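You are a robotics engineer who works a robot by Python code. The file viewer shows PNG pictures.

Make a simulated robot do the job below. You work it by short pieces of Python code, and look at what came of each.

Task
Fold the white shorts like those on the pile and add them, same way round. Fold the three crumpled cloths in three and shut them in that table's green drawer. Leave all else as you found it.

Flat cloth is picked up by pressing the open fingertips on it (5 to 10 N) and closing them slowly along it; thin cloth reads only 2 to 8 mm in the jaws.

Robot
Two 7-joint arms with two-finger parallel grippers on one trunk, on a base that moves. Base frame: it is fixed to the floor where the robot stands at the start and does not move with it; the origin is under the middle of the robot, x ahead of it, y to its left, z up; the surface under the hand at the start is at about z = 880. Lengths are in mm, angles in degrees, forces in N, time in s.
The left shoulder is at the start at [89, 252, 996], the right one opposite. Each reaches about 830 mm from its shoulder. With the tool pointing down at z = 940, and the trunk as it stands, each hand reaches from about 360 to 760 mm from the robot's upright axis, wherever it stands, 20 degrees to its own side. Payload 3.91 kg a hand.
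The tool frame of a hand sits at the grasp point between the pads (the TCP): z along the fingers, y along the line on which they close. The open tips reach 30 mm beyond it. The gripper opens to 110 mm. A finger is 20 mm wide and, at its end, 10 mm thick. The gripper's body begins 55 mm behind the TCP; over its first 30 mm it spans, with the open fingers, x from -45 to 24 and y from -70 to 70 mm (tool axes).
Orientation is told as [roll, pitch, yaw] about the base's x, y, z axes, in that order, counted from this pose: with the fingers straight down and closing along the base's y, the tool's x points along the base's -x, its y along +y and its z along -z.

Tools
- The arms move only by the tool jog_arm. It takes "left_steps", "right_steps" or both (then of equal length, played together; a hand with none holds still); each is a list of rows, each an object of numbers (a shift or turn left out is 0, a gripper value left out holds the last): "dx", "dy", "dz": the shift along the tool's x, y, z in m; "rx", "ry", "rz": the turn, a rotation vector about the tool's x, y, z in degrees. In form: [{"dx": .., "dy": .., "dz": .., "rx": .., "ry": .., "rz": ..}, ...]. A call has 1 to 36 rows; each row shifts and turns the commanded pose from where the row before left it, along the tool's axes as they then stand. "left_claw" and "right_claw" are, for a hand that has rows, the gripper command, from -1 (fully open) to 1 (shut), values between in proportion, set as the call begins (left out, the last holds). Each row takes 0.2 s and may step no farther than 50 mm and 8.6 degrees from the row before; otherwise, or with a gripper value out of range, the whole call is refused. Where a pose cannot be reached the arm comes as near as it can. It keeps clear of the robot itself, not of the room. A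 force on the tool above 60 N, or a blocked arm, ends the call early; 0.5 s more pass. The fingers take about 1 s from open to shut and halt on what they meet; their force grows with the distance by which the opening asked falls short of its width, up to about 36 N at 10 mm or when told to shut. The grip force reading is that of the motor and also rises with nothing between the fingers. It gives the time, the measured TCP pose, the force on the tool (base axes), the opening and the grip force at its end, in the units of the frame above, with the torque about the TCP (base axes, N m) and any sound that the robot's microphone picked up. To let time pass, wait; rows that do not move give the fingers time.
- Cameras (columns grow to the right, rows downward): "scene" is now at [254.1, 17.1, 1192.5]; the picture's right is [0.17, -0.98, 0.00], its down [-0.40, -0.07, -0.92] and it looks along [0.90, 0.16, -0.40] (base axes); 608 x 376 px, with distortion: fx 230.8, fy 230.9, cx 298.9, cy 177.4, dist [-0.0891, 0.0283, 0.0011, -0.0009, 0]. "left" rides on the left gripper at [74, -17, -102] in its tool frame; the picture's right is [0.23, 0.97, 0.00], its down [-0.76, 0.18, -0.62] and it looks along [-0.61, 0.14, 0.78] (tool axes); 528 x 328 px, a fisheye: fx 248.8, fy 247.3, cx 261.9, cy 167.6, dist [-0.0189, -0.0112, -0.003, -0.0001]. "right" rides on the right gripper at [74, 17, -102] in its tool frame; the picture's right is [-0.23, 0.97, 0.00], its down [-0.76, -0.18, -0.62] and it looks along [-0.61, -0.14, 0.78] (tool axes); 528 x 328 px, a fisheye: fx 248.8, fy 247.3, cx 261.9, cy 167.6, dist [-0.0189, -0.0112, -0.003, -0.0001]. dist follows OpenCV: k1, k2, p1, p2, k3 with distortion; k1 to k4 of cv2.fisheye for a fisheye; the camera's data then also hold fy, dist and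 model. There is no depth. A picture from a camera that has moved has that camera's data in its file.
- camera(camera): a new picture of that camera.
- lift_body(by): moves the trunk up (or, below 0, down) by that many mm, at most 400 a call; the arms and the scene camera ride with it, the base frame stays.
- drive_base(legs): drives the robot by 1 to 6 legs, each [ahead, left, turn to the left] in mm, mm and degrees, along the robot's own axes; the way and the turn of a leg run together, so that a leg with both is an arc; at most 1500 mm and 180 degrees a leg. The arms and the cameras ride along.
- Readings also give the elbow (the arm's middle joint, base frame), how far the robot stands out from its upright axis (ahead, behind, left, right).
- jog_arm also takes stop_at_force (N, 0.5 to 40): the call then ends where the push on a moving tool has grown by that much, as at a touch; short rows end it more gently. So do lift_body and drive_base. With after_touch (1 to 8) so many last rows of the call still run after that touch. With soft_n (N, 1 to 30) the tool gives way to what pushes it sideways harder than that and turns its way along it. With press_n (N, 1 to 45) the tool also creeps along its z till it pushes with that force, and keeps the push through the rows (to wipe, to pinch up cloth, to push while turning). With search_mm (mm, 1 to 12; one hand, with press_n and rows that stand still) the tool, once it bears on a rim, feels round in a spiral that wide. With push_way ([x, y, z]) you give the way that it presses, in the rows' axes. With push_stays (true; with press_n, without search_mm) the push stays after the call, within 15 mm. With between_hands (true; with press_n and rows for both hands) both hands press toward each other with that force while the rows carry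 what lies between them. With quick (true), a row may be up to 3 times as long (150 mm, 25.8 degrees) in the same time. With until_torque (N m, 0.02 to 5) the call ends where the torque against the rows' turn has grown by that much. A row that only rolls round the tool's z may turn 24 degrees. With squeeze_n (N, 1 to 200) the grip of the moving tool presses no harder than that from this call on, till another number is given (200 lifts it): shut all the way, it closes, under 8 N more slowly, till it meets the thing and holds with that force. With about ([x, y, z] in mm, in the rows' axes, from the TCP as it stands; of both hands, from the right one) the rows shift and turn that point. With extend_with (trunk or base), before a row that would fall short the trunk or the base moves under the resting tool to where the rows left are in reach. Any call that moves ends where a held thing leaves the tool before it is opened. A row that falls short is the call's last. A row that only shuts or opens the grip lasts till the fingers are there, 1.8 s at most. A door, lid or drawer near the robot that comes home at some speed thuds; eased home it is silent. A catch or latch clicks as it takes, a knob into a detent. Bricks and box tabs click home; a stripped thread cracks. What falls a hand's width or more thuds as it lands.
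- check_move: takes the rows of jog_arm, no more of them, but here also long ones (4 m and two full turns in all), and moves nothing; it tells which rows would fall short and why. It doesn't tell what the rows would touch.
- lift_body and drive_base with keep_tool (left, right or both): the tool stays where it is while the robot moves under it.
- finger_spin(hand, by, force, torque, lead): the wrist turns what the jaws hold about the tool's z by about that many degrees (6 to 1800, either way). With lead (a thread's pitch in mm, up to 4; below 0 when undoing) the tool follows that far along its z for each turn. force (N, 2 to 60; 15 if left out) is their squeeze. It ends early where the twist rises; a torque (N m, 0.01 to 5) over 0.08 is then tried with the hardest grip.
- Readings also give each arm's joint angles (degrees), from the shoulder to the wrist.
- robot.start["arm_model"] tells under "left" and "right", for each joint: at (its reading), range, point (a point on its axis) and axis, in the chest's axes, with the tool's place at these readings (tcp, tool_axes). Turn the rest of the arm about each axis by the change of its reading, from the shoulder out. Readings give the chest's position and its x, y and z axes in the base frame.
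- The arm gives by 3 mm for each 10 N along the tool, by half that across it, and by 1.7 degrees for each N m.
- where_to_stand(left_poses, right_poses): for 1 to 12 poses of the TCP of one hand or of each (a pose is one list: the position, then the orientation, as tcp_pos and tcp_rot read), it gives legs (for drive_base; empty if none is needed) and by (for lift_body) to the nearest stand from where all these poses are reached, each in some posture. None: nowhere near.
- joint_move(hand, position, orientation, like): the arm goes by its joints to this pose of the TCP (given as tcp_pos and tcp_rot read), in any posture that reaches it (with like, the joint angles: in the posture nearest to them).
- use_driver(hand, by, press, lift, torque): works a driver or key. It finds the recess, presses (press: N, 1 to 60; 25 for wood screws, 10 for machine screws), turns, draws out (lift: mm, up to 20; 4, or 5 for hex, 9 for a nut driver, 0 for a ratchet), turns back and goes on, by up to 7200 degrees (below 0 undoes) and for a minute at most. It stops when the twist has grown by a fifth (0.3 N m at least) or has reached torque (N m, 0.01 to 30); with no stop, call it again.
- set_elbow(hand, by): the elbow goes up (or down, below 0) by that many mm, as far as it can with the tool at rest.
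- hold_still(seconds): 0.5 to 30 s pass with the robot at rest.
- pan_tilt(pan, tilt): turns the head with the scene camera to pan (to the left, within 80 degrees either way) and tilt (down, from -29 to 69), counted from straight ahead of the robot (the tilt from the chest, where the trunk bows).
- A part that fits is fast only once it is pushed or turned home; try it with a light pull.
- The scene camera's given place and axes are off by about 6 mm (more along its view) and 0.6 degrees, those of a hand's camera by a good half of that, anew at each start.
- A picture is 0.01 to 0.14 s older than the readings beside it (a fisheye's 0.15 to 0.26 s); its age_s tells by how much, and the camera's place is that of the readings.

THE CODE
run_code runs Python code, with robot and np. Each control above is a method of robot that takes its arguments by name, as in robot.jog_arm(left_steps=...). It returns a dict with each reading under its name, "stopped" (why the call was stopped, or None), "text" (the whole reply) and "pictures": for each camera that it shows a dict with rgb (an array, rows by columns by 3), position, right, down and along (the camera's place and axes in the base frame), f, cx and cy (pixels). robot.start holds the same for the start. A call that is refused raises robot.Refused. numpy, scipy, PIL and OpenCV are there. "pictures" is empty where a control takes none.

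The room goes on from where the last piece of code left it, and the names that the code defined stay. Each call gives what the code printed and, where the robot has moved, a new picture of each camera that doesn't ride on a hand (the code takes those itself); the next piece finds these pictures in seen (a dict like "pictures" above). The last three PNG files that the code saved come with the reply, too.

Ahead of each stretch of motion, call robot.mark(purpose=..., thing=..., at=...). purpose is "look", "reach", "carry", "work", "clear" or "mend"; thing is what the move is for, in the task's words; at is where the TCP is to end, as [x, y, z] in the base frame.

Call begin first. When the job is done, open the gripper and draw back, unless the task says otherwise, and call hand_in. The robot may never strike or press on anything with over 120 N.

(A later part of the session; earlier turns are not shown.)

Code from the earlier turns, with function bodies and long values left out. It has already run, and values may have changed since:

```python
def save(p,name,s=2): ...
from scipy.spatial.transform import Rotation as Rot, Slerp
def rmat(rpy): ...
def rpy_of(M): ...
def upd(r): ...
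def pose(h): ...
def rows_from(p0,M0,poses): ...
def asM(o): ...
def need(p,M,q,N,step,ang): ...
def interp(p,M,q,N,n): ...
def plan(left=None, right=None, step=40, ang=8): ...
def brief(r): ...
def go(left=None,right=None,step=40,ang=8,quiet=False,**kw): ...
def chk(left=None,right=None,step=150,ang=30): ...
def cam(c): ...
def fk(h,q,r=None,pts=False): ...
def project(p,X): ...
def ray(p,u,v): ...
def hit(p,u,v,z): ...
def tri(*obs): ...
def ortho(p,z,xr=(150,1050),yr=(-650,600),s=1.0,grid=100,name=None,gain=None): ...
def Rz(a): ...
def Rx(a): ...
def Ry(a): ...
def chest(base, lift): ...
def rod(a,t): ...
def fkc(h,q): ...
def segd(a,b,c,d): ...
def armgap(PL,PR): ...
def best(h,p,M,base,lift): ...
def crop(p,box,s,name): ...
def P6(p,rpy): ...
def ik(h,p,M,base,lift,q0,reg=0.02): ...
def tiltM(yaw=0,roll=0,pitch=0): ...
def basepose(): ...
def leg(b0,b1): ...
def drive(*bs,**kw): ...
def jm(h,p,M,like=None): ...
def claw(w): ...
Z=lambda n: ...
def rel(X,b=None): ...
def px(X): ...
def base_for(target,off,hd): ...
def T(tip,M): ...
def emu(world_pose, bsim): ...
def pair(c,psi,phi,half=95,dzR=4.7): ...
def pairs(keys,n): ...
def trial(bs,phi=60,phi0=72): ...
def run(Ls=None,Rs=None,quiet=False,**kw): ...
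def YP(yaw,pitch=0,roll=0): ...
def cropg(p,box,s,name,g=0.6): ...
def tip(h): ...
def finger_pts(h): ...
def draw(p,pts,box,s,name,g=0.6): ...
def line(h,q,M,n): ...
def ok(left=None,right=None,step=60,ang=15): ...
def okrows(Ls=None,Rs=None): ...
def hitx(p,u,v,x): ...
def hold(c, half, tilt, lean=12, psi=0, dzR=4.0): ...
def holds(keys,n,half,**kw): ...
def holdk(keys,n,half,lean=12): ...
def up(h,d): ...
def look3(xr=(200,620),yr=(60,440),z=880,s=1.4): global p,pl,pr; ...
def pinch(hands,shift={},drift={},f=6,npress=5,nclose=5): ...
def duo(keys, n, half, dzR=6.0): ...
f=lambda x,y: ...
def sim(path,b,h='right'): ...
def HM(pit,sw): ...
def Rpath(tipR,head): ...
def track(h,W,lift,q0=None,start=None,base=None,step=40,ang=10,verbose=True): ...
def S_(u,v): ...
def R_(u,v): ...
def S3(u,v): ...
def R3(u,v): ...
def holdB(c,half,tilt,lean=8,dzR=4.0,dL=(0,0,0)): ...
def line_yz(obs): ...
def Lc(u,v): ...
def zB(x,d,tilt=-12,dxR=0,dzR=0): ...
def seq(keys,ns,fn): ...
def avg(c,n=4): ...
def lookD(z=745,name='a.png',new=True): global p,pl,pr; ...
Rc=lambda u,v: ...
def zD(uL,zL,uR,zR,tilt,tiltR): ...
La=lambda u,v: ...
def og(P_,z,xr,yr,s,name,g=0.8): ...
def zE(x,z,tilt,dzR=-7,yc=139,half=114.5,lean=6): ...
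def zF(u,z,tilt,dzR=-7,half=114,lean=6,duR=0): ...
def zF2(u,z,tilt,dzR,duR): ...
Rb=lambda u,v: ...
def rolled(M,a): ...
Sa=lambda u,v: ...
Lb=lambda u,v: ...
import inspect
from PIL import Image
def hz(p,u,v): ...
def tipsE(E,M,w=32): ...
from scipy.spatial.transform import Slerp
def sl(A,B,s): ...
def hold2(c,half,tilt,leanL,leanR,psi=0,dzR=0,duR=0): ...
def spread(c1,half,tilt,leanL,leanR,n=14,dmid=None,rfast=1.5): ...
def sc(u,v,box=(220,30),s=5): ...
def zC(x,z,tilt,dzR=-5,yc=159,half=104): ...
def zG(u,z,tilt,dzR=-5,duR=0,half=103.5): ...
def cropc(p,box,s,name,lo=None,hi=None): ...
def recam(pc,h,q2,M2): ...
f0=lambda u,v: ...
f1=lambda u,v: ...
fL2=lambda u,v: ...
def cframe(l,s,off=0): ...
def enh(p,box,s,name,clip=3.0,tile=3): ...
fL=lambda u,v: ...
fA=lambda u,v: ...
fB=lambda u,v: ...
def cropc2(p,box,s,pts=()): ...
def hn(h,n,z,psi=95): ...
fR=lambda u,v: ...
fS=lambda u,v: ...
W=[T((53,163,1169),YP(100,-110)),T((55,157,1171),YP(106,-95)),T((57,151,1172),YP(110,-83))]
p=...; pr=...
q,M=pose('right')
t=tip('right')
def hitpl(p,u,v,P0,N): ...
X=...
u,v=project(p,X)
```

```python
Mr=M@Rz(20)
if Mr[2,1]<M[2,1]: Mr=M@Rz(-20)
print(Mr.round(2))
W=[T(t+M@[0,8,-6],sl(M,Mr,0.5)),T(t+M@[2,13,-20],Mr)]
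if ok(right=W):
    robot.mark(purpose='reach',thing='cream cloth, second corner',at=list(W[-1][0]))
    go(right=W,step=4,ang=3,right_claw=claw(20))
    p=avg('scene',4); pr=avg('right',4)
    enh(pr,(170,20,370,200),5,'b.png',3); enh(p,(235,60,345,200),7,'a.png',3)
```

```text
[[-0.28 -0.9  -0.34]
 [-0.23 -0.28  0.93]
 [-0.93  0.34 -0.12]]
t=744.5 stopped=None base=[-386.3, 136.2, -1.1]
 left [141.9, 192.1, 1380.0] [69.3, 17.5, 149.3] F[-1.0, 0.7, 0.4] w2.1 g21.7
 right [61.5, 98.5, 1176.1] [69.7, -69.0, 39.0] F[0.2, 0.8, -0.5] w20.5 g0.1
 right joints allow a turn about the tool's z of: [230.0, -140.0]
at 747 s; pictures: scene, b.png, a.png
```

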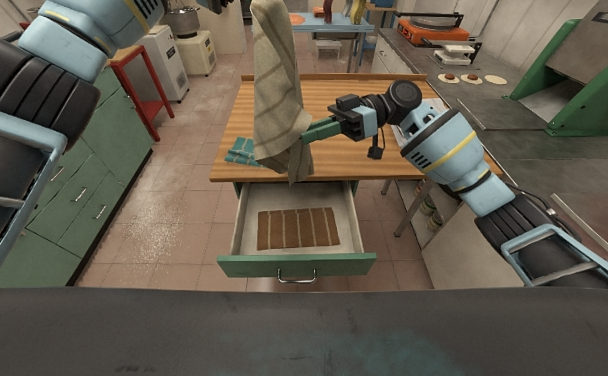

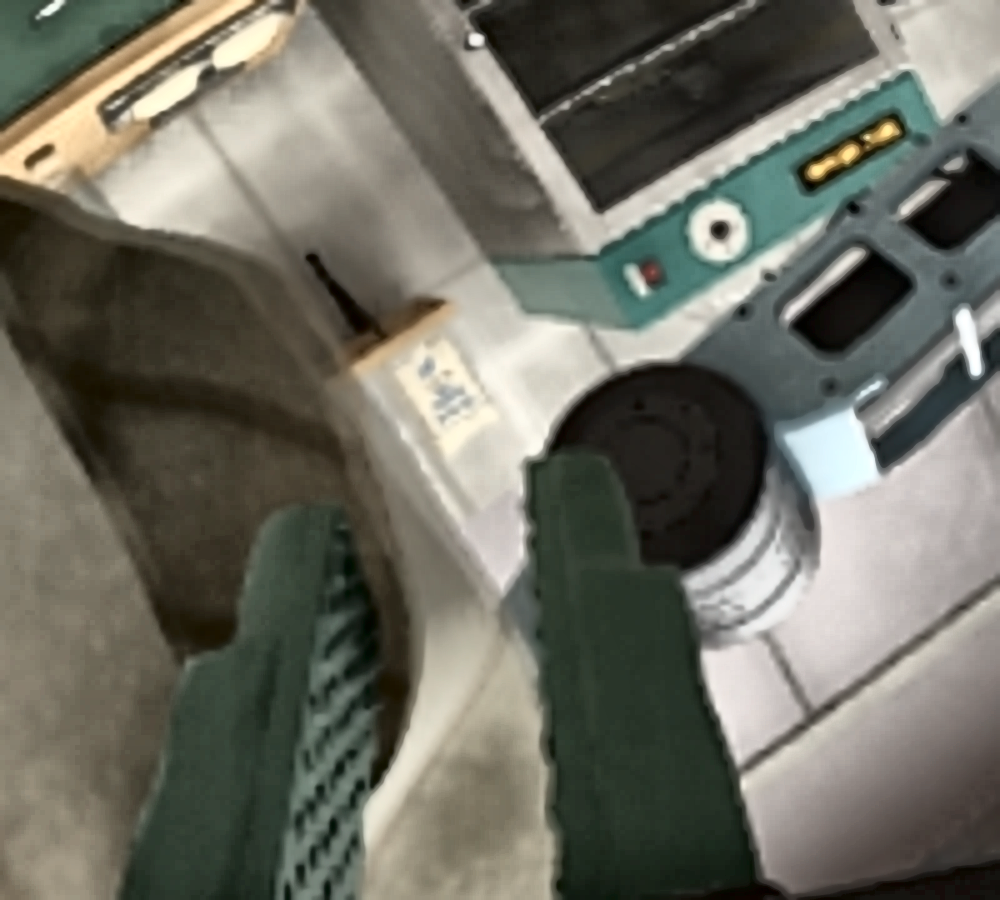

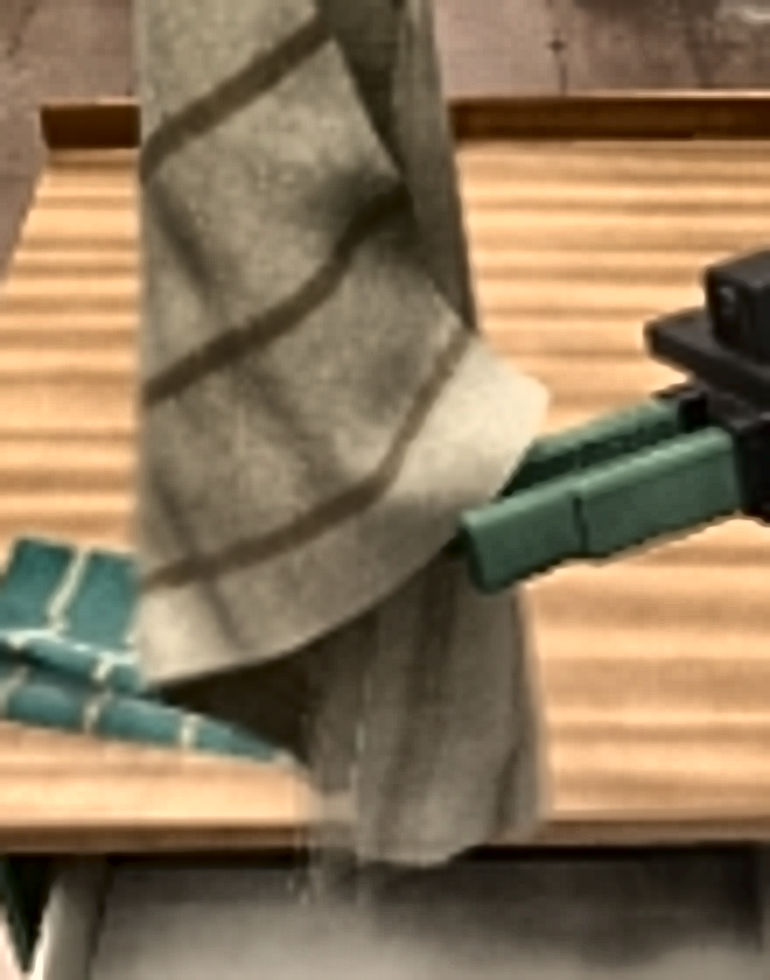

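```python
q,M=pose('right'); t=tip('right')
W=[T(t+M@[-3,-6,4],M@Ry(-4))]
robot.mark(purpose='reach',thing='cream cloth, second corner',at=list(W[-1][0]))
go(right=W,step=2.5,right_claw=1,squeeze_n=20)
r=upd(robot.hold_still(seconds=0.6)); brief(r)
p=avg('scene',4); pr=avg('right',4)
enh(pr,(170,20,370,200),5,'b.png',3); enh(p,(235,60,345,200),7,'a.png',3)
```

```text
t=748.2 stopped=None base=[-386.3, 136.2, -1.1]
 left [141.8, 192.1, 1380.1] [69.3, 17.5, 149.3] F[-1.0, 0.7, 0.4] w2.1 g21.8
 right [66.2, 104.8, 1174.2] [81.0, -69.8, 26.9] F[0.0, 0.6, -0.4] w1.9 g26.7
 right joints allow a turn about the tool's z of: [240.0, -130.0]
t=749.0 stopped=None base=[-386.3, 136.2, -1.1]
 left [141.9, 192.2, 1380.0] [69.3, 17.5, 149.3] F[-1.0, 0.7, 0.3] w2.1 g21.6
 right [66.0, 104.9, 1173.9] [80.8, -69.9, 27.1] F[0.0, 0.8, -0.4] w1.9 g22.2
at 750 s; pictures: scene, b.png, a.png
```

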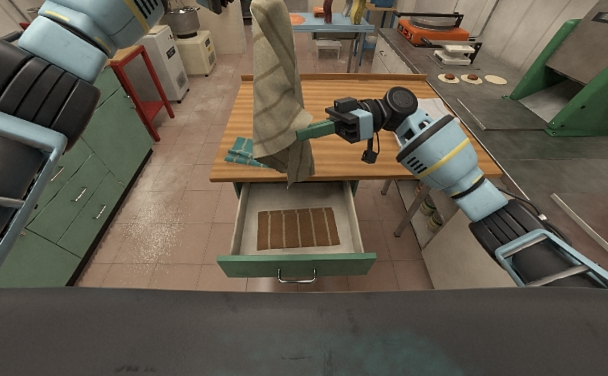

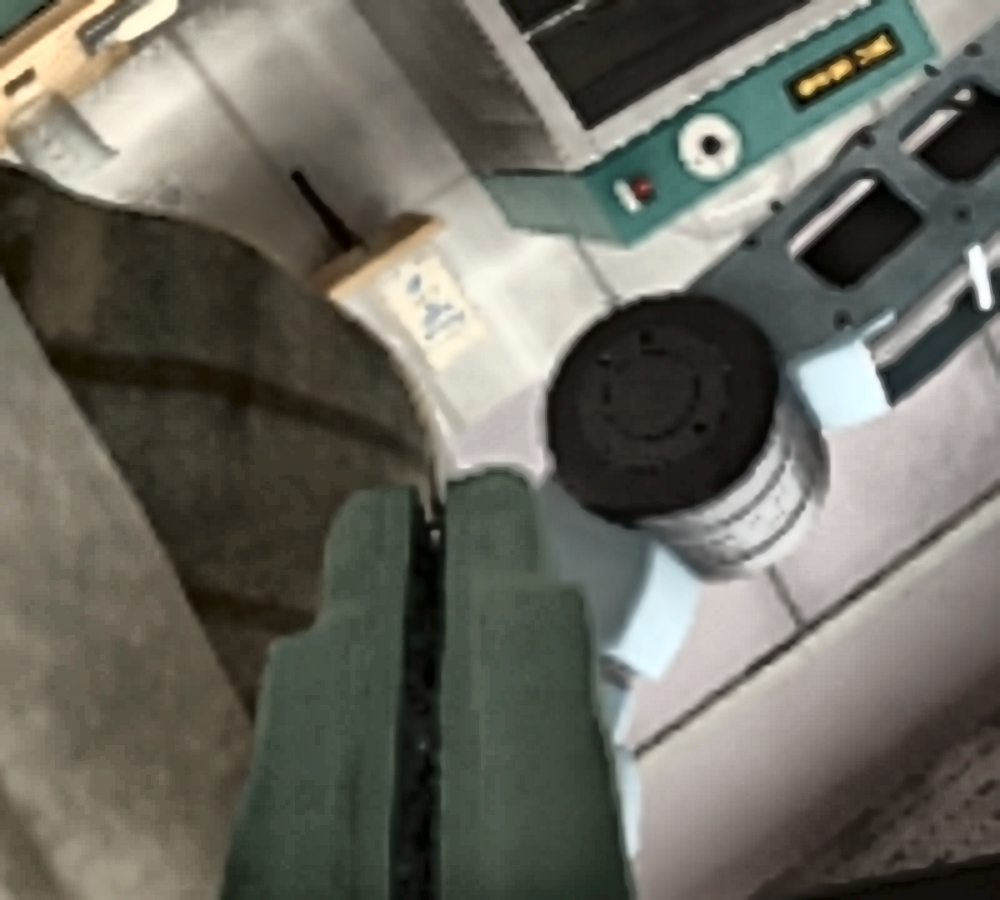

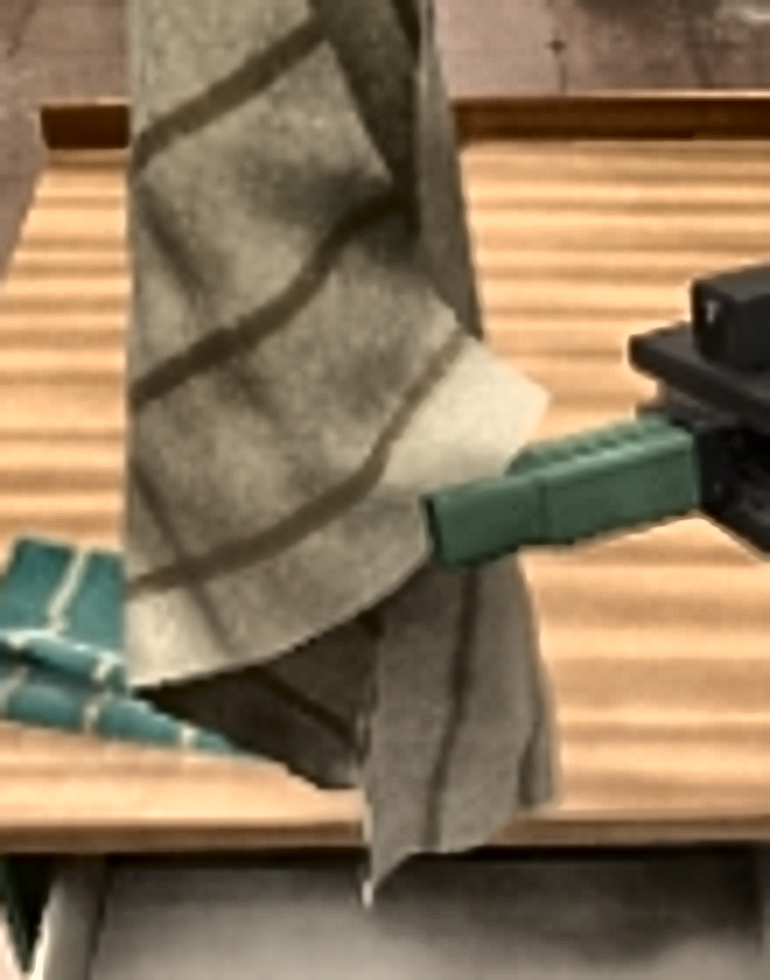

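```python
def multi(Ms,s):
    angs=[Rot.from_matrix(b@a.T).magnitude() for a,b in zip(Ms[:-1],Ms[1:])]; ts=np.r_[0,np.cumsum(angs)]/sum(angs)
    return Slerp(ts,Rot.from_matrix(Ms))([float(np.clip(s,0,1))]).as_matrix()[0]
n=34
Ls,Rs=spread((120,140,1245),106,-8,10,27,n=n,rfast=1.1)
Ms=[pose('left')[1],YP(-190,30),YP(-135,12),Ls[-1][1]]
print([np.degrees(Rot.from_matrix(b@a.T).magnitude()).round() for a,b in zip(Ms[:-1],Ms[1:])])
Ls=[T(a[0]+30*a[1][:,2],multi(Ms,(i+1)/n*1.1)) for i,a in enumerate(Ls)]
for a,b in zip(Ls[1::4],Rs[1::4]):
    tl=a[0]+30*a[1][:,2]; tr=b[0]+30*b[1][:,2]; u=(tr-tl)/np.linalg.norm(tr-tl)
    print(tl.round(),tr.round(),(u@a[1]).round(2),(-u@b[1]).round(2))
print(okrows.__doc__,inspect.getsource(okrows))
```

```text
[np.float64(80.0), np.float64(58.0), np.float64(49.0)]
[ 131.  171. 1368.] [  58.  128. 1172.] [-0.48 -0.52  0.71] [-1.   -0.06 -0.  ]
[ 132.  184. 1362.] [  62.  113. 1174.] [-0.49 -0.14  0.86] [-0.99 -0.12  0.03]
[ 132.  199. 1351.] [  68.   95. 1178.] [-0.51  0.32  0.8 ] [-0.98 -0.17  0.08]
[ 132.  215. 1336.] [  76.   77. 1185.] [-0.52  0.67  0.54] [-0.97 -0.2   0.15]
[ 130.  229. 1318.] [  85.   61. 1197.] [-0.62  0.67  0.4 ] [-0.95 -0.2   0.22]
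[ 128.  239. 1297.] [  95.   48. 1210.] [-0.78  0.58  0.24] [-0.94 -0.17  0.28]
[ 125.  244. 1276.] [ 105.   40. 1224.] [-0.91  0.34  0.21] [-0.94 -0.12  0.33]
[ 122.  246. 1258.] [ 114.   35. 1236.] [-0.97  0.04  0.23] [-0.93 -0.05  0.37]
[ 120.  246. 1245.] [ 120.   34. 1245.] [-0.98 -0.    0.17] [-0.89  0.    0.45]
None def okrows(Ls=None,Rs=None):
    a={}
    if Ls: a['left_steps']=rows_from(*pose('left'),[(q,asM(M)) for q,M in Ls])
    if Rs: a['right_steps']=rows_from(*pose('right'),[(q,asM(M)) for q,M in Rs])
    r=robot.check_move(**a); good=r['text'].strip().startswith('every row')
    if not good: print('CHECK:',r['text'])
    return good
at 750 s; pictures: none, as the robot has not moved
```

```python
if okrows(Ls,Rs):
    robot.mark(purpose='work',thing='cream cloth',at=list(Ls[-1][0]))
    run(Ls,Rs)
    robot.hold_still(seconds=1.5)
    p=avg('scene',3); pl=avg('left',2); pr=avg('right',2)
    cropg(p,(220,30,390,260),5,'a.png',0.7)
    cropg(pl,(130,0,400,220),4,'b.png',0.7);cropg(pr,(130,0,400,220),4,'c.png',0.7)
```

```text
t=756.9 stopped=None base=[-386.3, 136.2, -1.1]
 left [116.0, 251.2, 1273.7] [8.1, -10.0, -91.8] F[-0.2, 0.1, 0.1] w2.1 g21.5
 right [116.3, 21.0, 1272.2] [-9.0, -26.7, 94.3] F[0.0, 0.5, -0.7] w1.9 g21.5
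 left joints allow a turn about the tool's z of: [140.0, -230.0] | right joints allow a turn about the tool's z of: [210.0, -130.0]
at 759 s; pictures: scene, a.png, b.png, c.png
```

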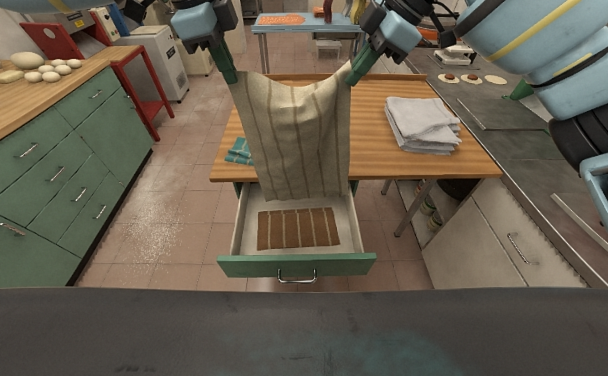

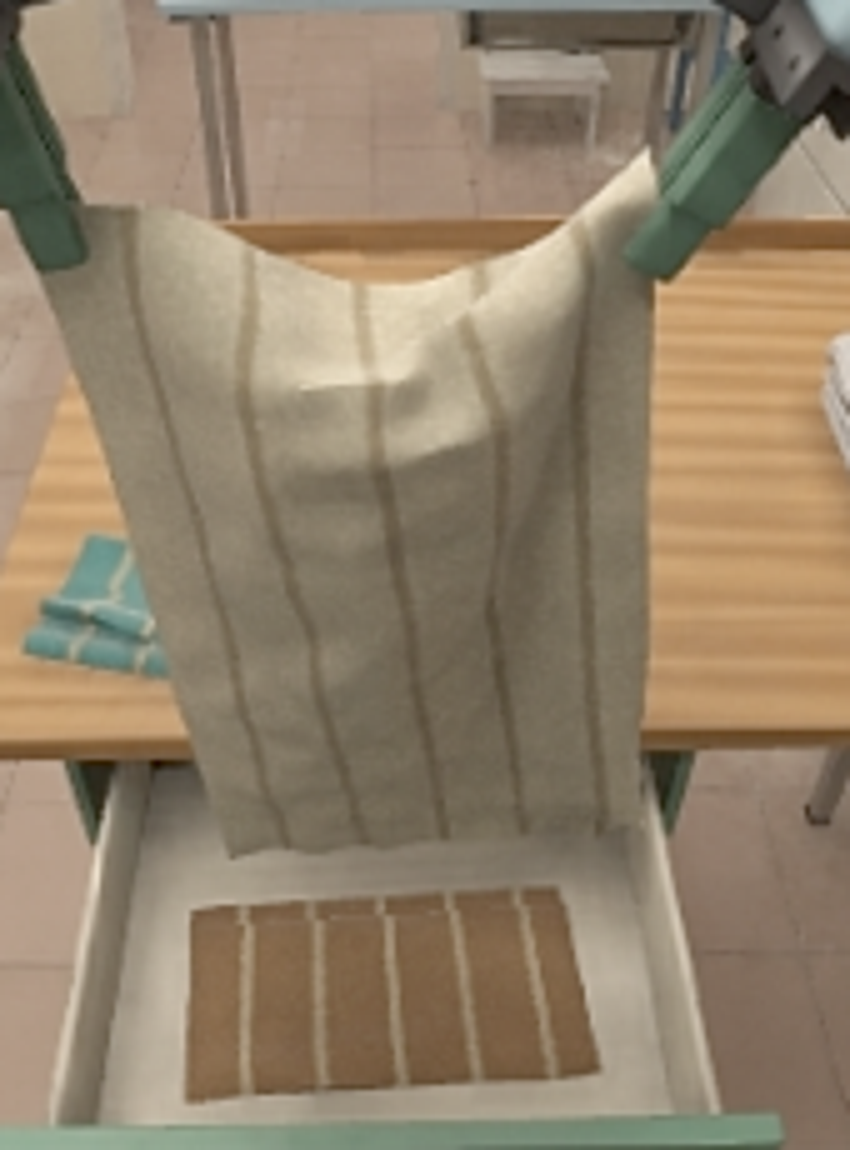

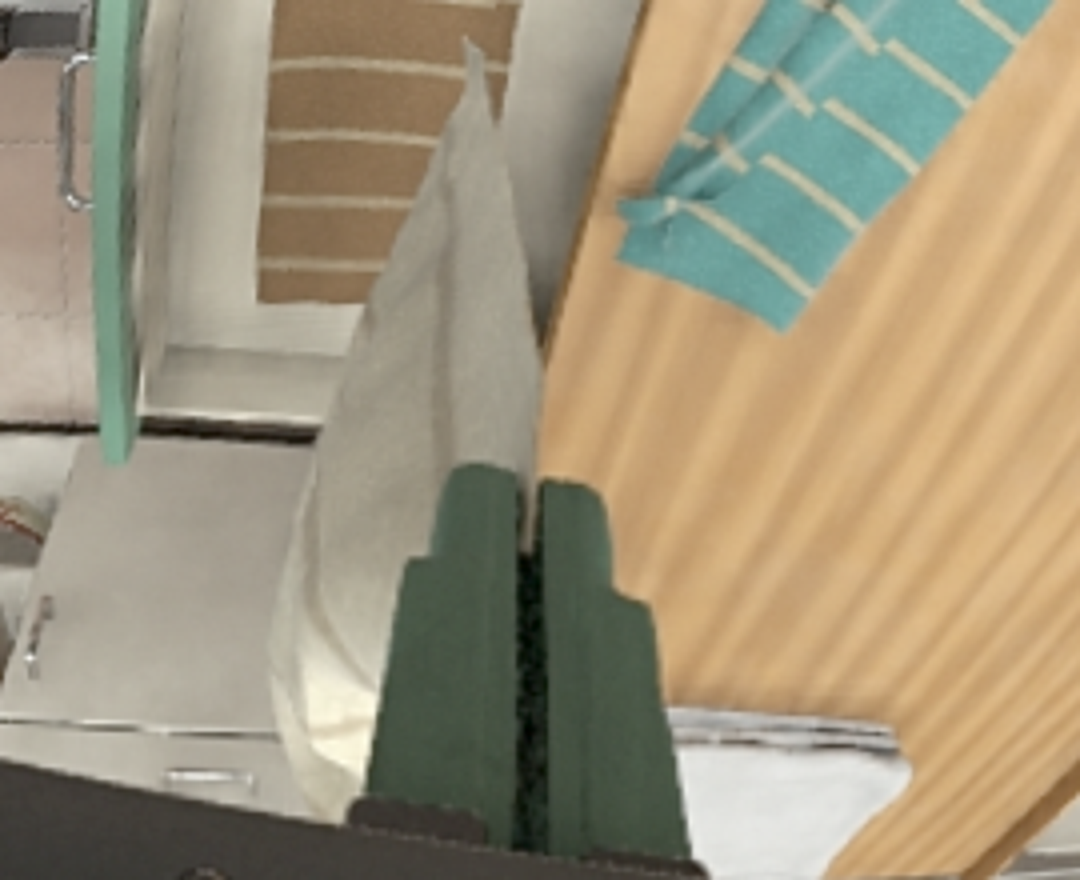

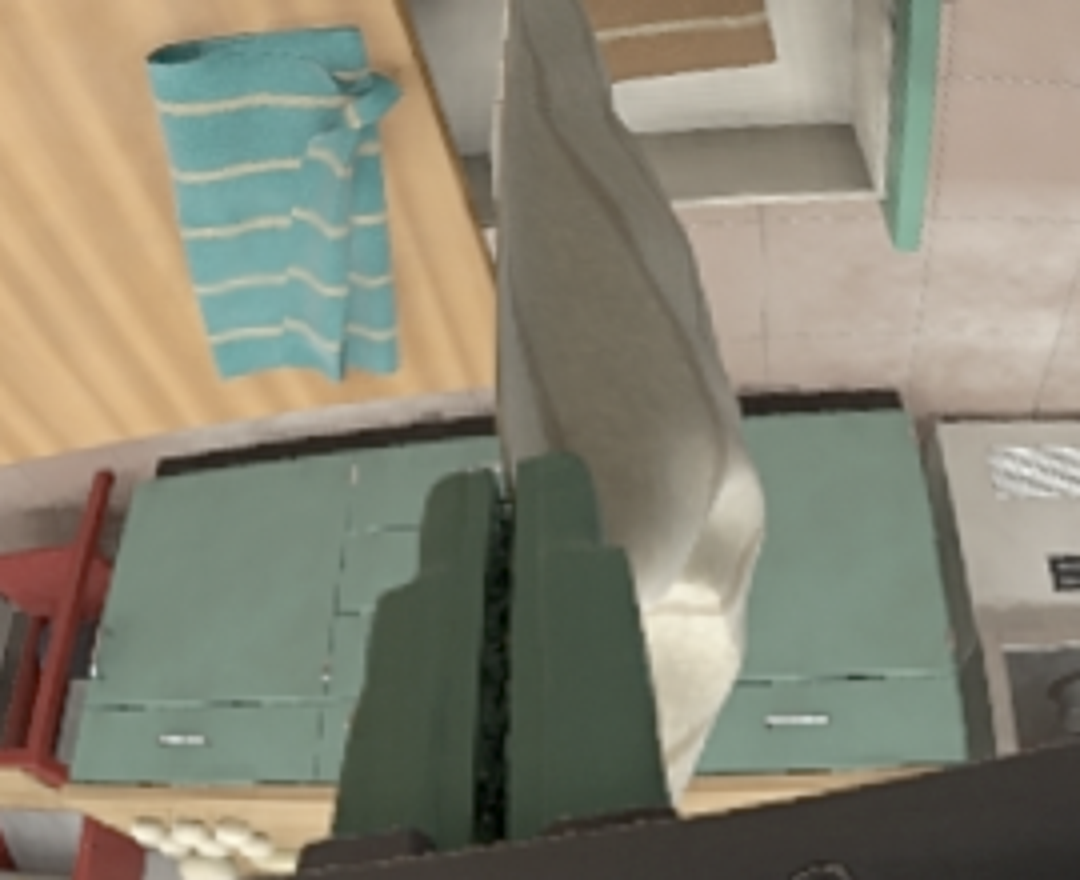

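```python
a_=(pose('left')[0]+[0,18,0],pose('left')[1]); b_=(pose('right')[0]+[0,-4,-19],pose('right')[1])
a2=(pose('left')[0]+[0,28,0],pose('left')[1]); b2=(pose('right')[0]+[0,-8,-19],pose('right')[1])
robot.mark(purpose='work',thing='cream cloth',at=list(b2[0]))
go(left=[a_,a2],right=[b_,b2],step=3,stop_at_force=1.5)
print(tip('left'),tip('right'))
robot.hold_still(seconds=1.0)
p=avg('scene',3); pl=avg('left',2); pr=avg('right',2)
cropg(p,(220,30,390,260),5,'a.png',0.7)
cropg(pl,(130,0,400,220),4,'b.png',0.7);cropg(pr,(130,0,400,220),4,'c.png',0.7)
```

```text
t=761.2 stopped=None base=[-386.3, 136.2, -1.1]
 left [116.5, 278.9, 1274.5] [8.1, -10.0, -91.8] F[-0.4, 0.0, -0.1] w2.1 g21.6
 right [116.3, 12.7, 1253.0] [-9.0, -26.8, 94.2] F[0.0, 0.3, -0.5] w1.9 g21.7
 left joints allow a turn about the tool's z of: [130.0, -230.0] | right joints allow a turn about the tool's z of: [210.0, -130.0]
[ 120.56295099  273.61229634 1245.25051079] [ 120.00198342   26.36762601 1226.55210182]
at 763 s; pictures: scene, a.png, b.png, c.png
```

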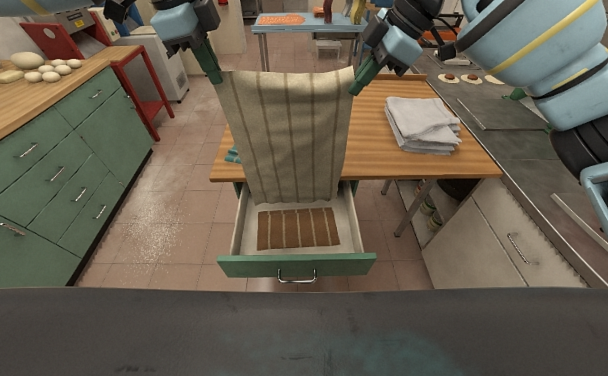

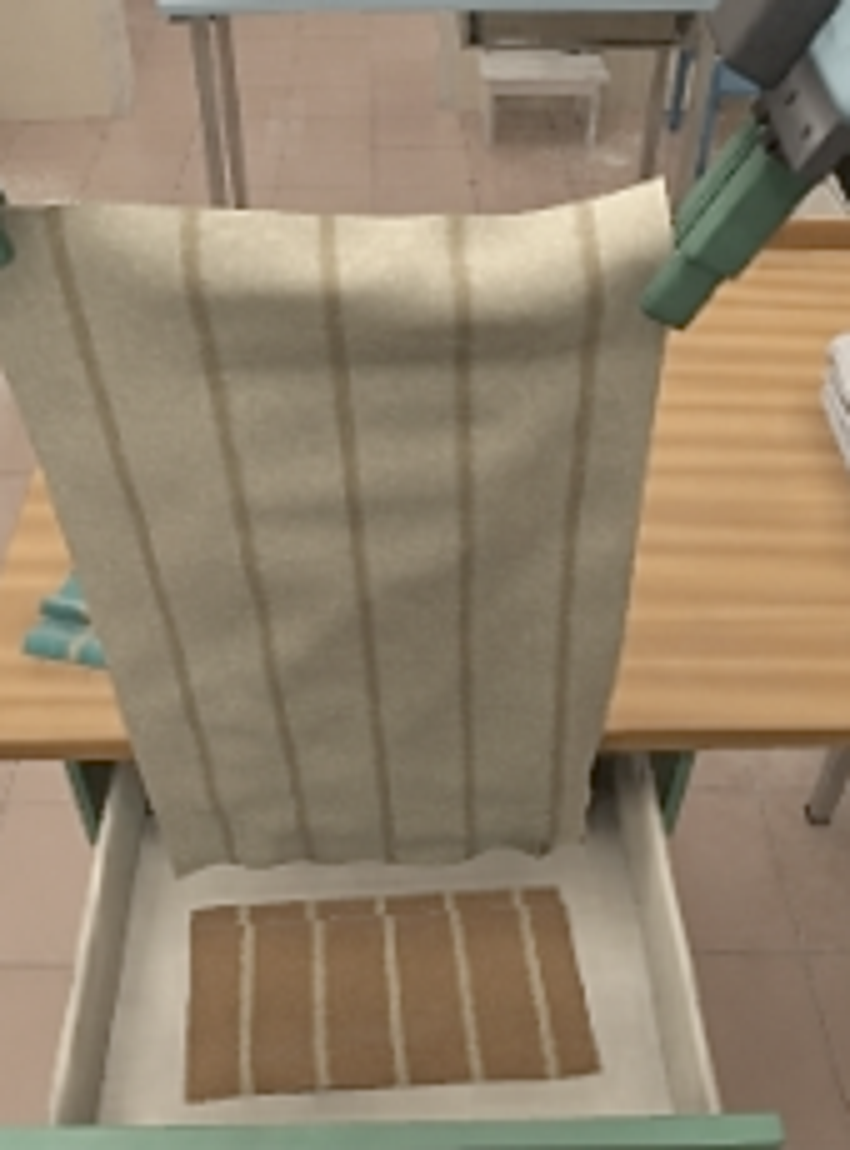

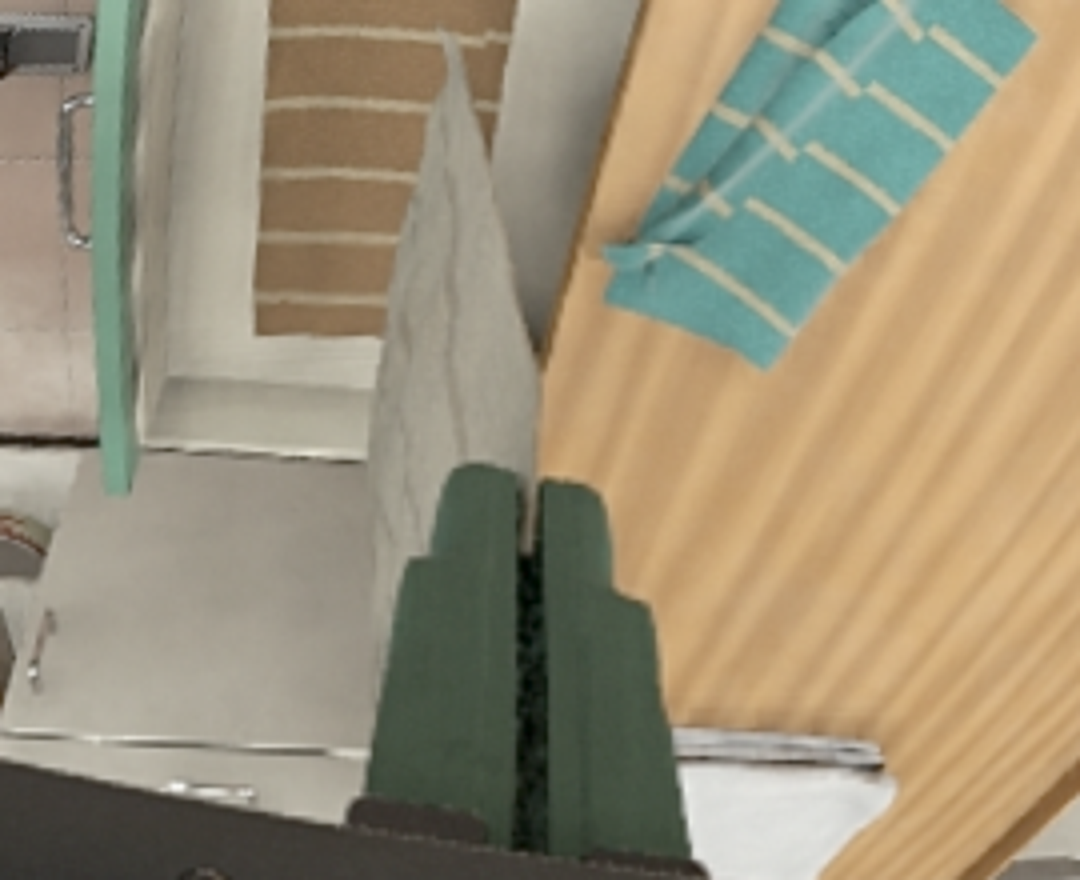

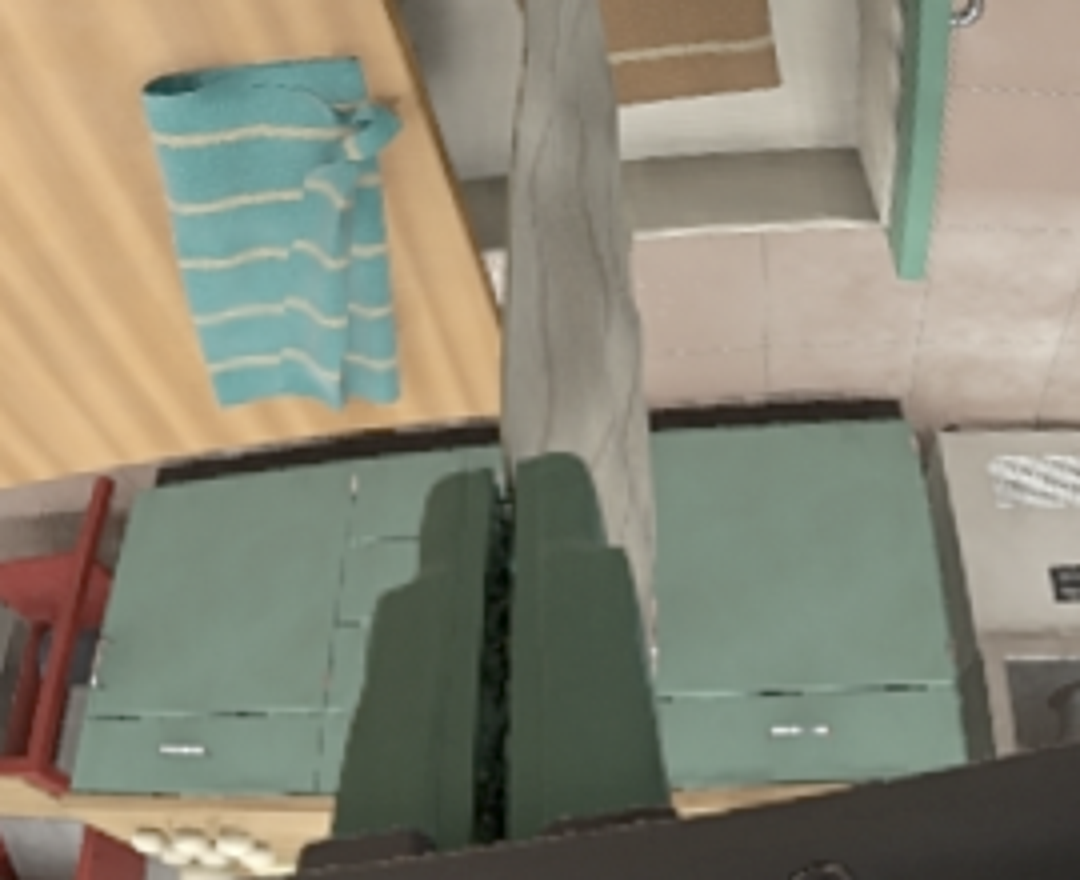

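```python
print('botL',tri((p,*sc(176,879)),(pl,*sc(443,32,(130,0),4))))
for nm,uv in [('botL',(176,879)),('botR',(585,843)),('bot s5',(545,855)),('botmid',(390,862)),('topR',(663,178)),('top s1',(55,208)),('topmid',(328,215)),('tipR',(662,320)),('midR',(625,600)),('midL',(88,600))]:
    print(nm,[hitx(p,*sc(*uv),x).round() for x in (105,120,135)])
cropg(p,(195,40,260,110),10,'a.png',0.7)
for h in ('left','right'):
    u,v=project(p,tip(h)); print(h,u,v)
```

```text
botL (array([119.84676038, 261.05979759, 855.30991776]), [np.float64(0.6), np.float64(0.6)])
botL [array([105., 256., 877.]), array([120., 261., 856.]), array([135., 265., 834.])]
botR [array([105.,  20., 906.]), array([120.,  16., 886.]), array([135.,  11., 866.])]
bot s5 [array([105.,  42., 895.]), array([120.,  38., 875.]), array([135.,  35., 854.])]
botmid [array([105., 131., 891.]), array([120., 131., 870.]), array([135., 131., 850.])]
topR [array([ 105.,   37., 1276.]), array([ 120.,   34., 1270.]), array([ 135.,   30., 1264.])]
top s1 [array([ 105.,  243., 1268.]), array([ 120.,  247., 1262.]), array([ 135.,  251., 1255.])]
topmid [array([ 105.,  150., 1264.]), array([ 120.,  151., 1257.]), array([ 135.,  151., 1251.])]
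tipR [array([ 105.,   30., 1224.]), array([ 120.,   26., 1216.]), array([ 135.,   22., 1208.])]
midR [array([ 105.,   24., 1088.]), array([ 120.,   20., 1075.]), array([ 135.,   16., 1062.])]
midL [array([ 105.,  265., 1092.]), array([ 120.,  270., 1079.]), array([ 135.,  275., 1066.])]
left 217.74498571788152 80.275890184877
right 352.3113620566406 88.5045155004272
at 763 s; pictures: a.png
```

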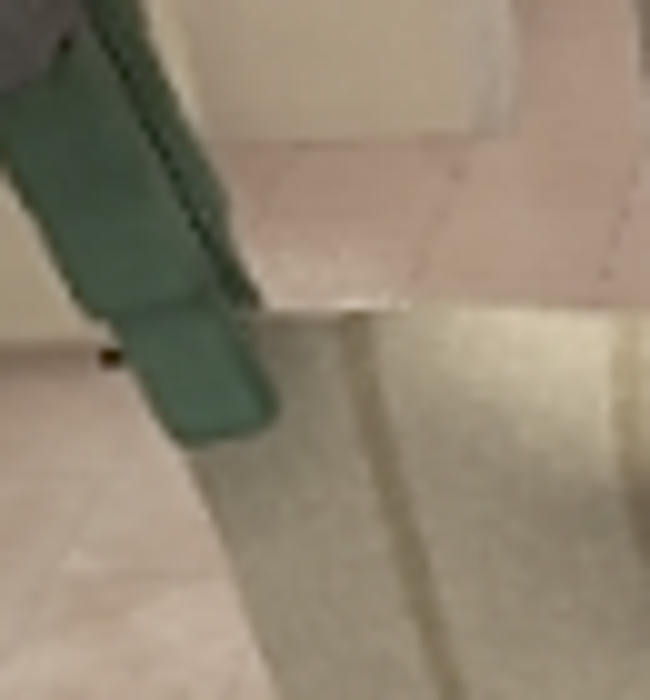

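```python
def bodypts(h):
    g=np.array([[x,y,z] for x in (-24,0,24) for y in np.linspace(-70,70,8) for z in np.linspace(-100,-55,10)])
    sy=-17 if h=='left' else 17
    c=np.array([[74+a,sy+b,-102+d] for a in (-18,0,18) for b in (-18,0,18) for d in (-25,0,12)])
    return np.vstack([g,c])
BOX={'rw':([-38,-57,700],[216,-42,827]),'lw':([-38,317,700],[216,332,827]),'fw':([-38,-57,700],[-28,332,827]),'panel':([-56,-80,700],[-38,350,845]),'table':([216,-600,845],[900,450,878])}
def clear(h,w):
    P=w[0]+bodypts(h)@w[1].T; out={}
    for k,(lo,hi) in BOX.items():
        d=np.maximum(np.maximum(np.array(lo)-P,P-np.array(hi)),0); out[k]=int(np.linalg.norm(d,axis=1).min())
    k=min(out,key=out.get); return k,out[k]
def zH(xL,zL,tL,xR,zR,tR,yc=154,half=125,lL=6,lR=27):
    return T((xL,yc+half,zL),Ry(tL)@YP(-90,-lL)),T((xR,yc-half,zR),Ry(tR)@YP(90,-lR))
for k in [(172,884,-14,172,856,-14),(105,815,-15,120,800,-18),(69,777,-13,96,778,-20),(69,777,-13,96,778,-14),(60,777,-8,84,778,-12),(45,778,-2,62,778,-6),(30,780,2,40,778,0),(26,800,2,34,800,0)]:
    a,b=zH(*k); print(k,clear('left',a),clear('right',b))
p0=avg('scene',3); im=np.hstack([ortho(q_,827,xr=(-80,230),yr=(-90,360),s=1.2,grid=50) for q_ in (p0,pl,pr)]); Image.fromarray((255*(im/255.)**0.7).astype(np.uint8)).save('a.png')
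```

```text
(172, 884, -14, 172, 856, -14) ('table', 98) ('table', 54)
(105, 815, -15, 120, 800, -18) ('lw', 49) ('rw', 17)
(69, 777, -13, 96, 778, -20) ('lw', 15) ('rw', 4)
(69, 777, -13, 96, 778, -14) ('lw', 15) ('rw', 8)
(60, 777, -8, 84, 778, -12) ('panel', 17) ('rw', 9)
(45, 778, -2, 62, 778, -6) ('panel', 16) ('rw', 13)
(30, 780, 2, 40, 778, 0) ('panel', 19) ('panel', 8)
(26, 800, 2, 34, 800, 0) ('panel', 39) ('panel', 19)
at 763 s; pictures: a.png
```

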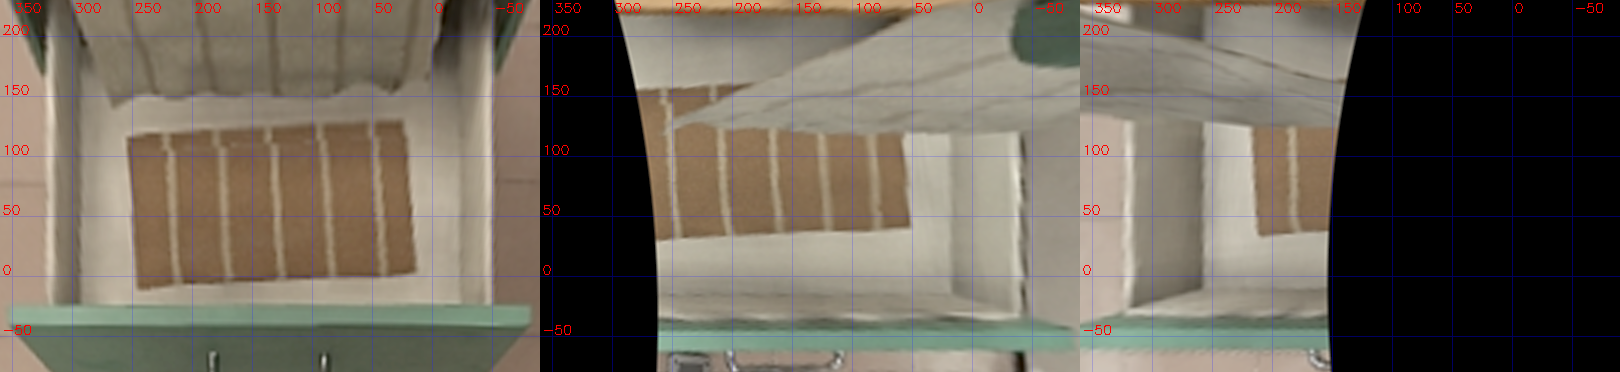

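```python
def zK(x,z,tilt,dzR=-28,dxR=0,yc=156,half=124.5): return zH(x,z,tilt,x+dxR,z+dzR,tilt,yc,half,7,27)
keysA=[(120,1245,-8,-19,0,150,123.6),(160,1205,-10,-28,0,155,124.5),(183,1156,-12,-28,0,156,124.5)]
Ls,Rs=seq(keysA,(4,5),zK)
keysB=[(183,1156,-12,-28,0),(185,1142,-12,-28,0),(120,1123,-8,-28,2),(50,1066,-2,-28,3),(16,1011,2,-28,2)]
Ls2,Rs2=seq(keysB,(2,5,6,5),zK)
if okrows(Ls+Ls2,Rs+Rs2):
    robot.mark(purpose='carry',thing='cream cloth',at=list(Ls[-1][0]))
    run(Ls,Rs); robot.hold_still(seconds=1.0)
    p=avg('scene',3); pl=avg('left',2); pr=avg('right',2)
    cropg(p,(220,70,390,280),5,'a.png',0.7)
    cropg(pl,(130,0,400,220),4,'b.png',0.7);cropg(pr,(130,0,400,220),4,'c.png',0.7)
```

```text
t=764.8 stopped=None base=[-386.2, 136.3, -1.1]
 left [176.2, 285.1, 1185.4] [12.3, -7.0, -91.4] F[-0.1, -0.4, -0.2] w2.1 g21.6
 right [177.6, 17.9, 1154.7] [-13.5, -26.2, 96.2] F[0.3, 0.7, -0.5] w1.9 g21.4
 left joints allow a turn about the tool's z of: [130.0, -230.0] | right joints allow a turn about the tool's z of: [210.0, -120.0]
at 767 s; pictures: scene, a.png, b.png, c.png
```

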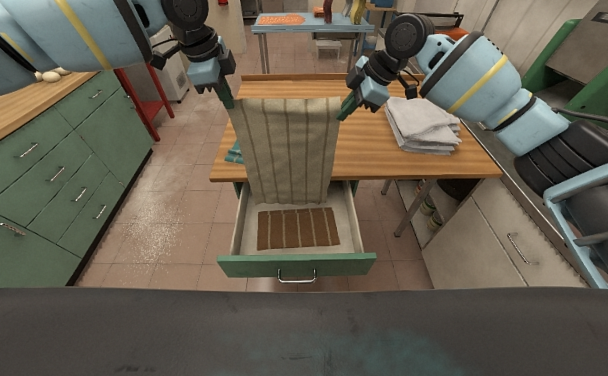

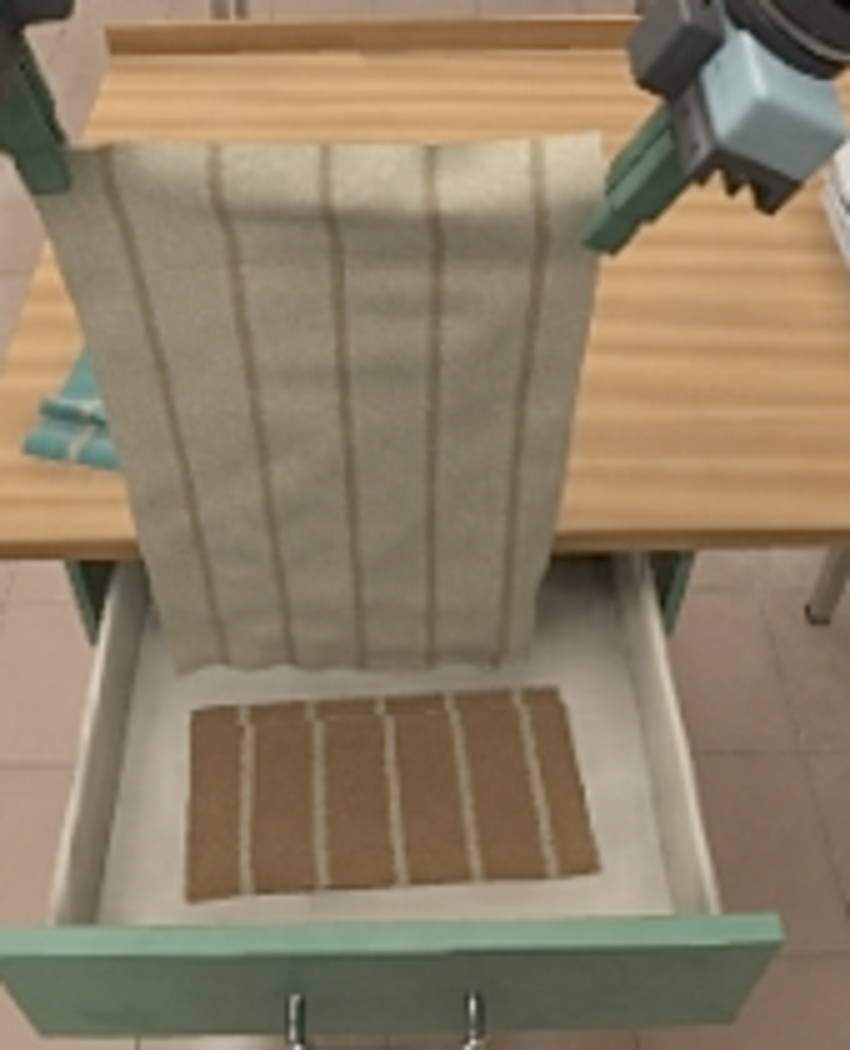

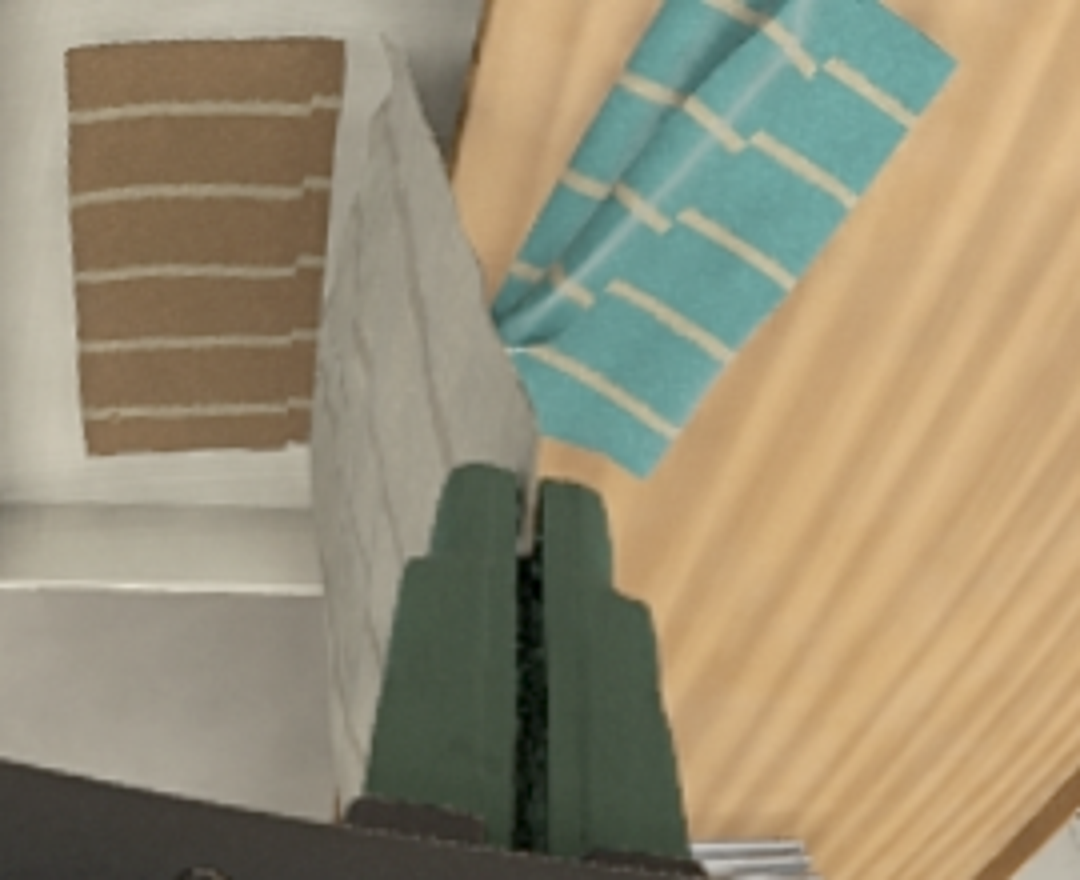

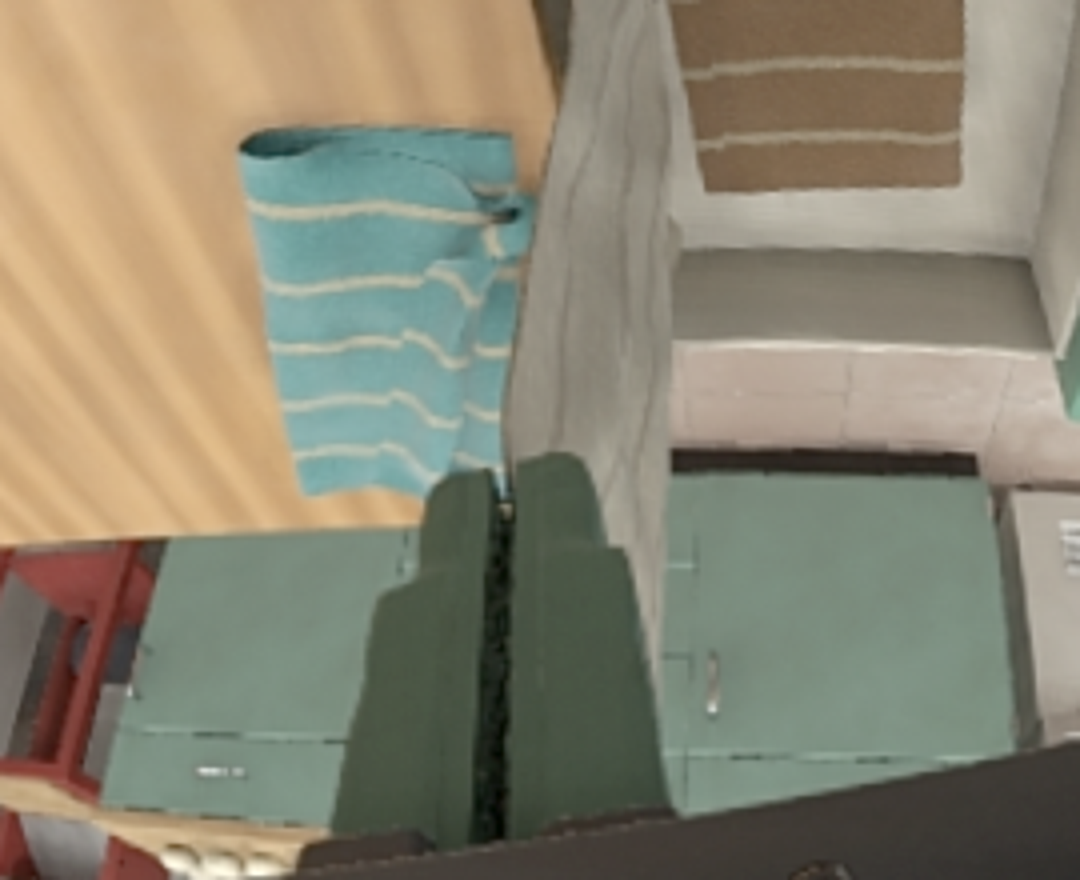

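```python
keysB=[(183,1156,-12,-28,0),(174,1142,-12,-28,0),(112,1123,-8,-28,2),(47,1066,-2,-28,3),(16,1011,2,-28,2)]
Ls2,Rs2=seq(keysB,(2,5,6,5),zK)
robot.mark(purpose='work',thing='cream cloth',at=list(Ls2[-1][0]))
run(Ls2,Rs2)
lookD(750)
cropg(pl,(100,0,430,220),3,'b.png',0.7);cropg(pr,(100,0,430,220),3,'c.png',0.7)
```

```text
t=771.0 stopped=None base=[-386.3, 136.2, -1.1]
 left [16.9, 284.7, 1041.0] [-2.3, -6.8, -89.8] F[-0.2, 0.1, 0.1] w2.1 g21.9
 right [19.2, 17.9, 1009.2] [2.3, -27.0, 88.7] F[0.2, 0.6, -0.6] w1.9 g22.3
 left joints allow a turn about the tool's z of: [150.0, -190.0] | right joints allow a turn about the tool's z of: [200.0, -140.0]
at 772 s; pictures: scene, a.png, b.png, c.png
```

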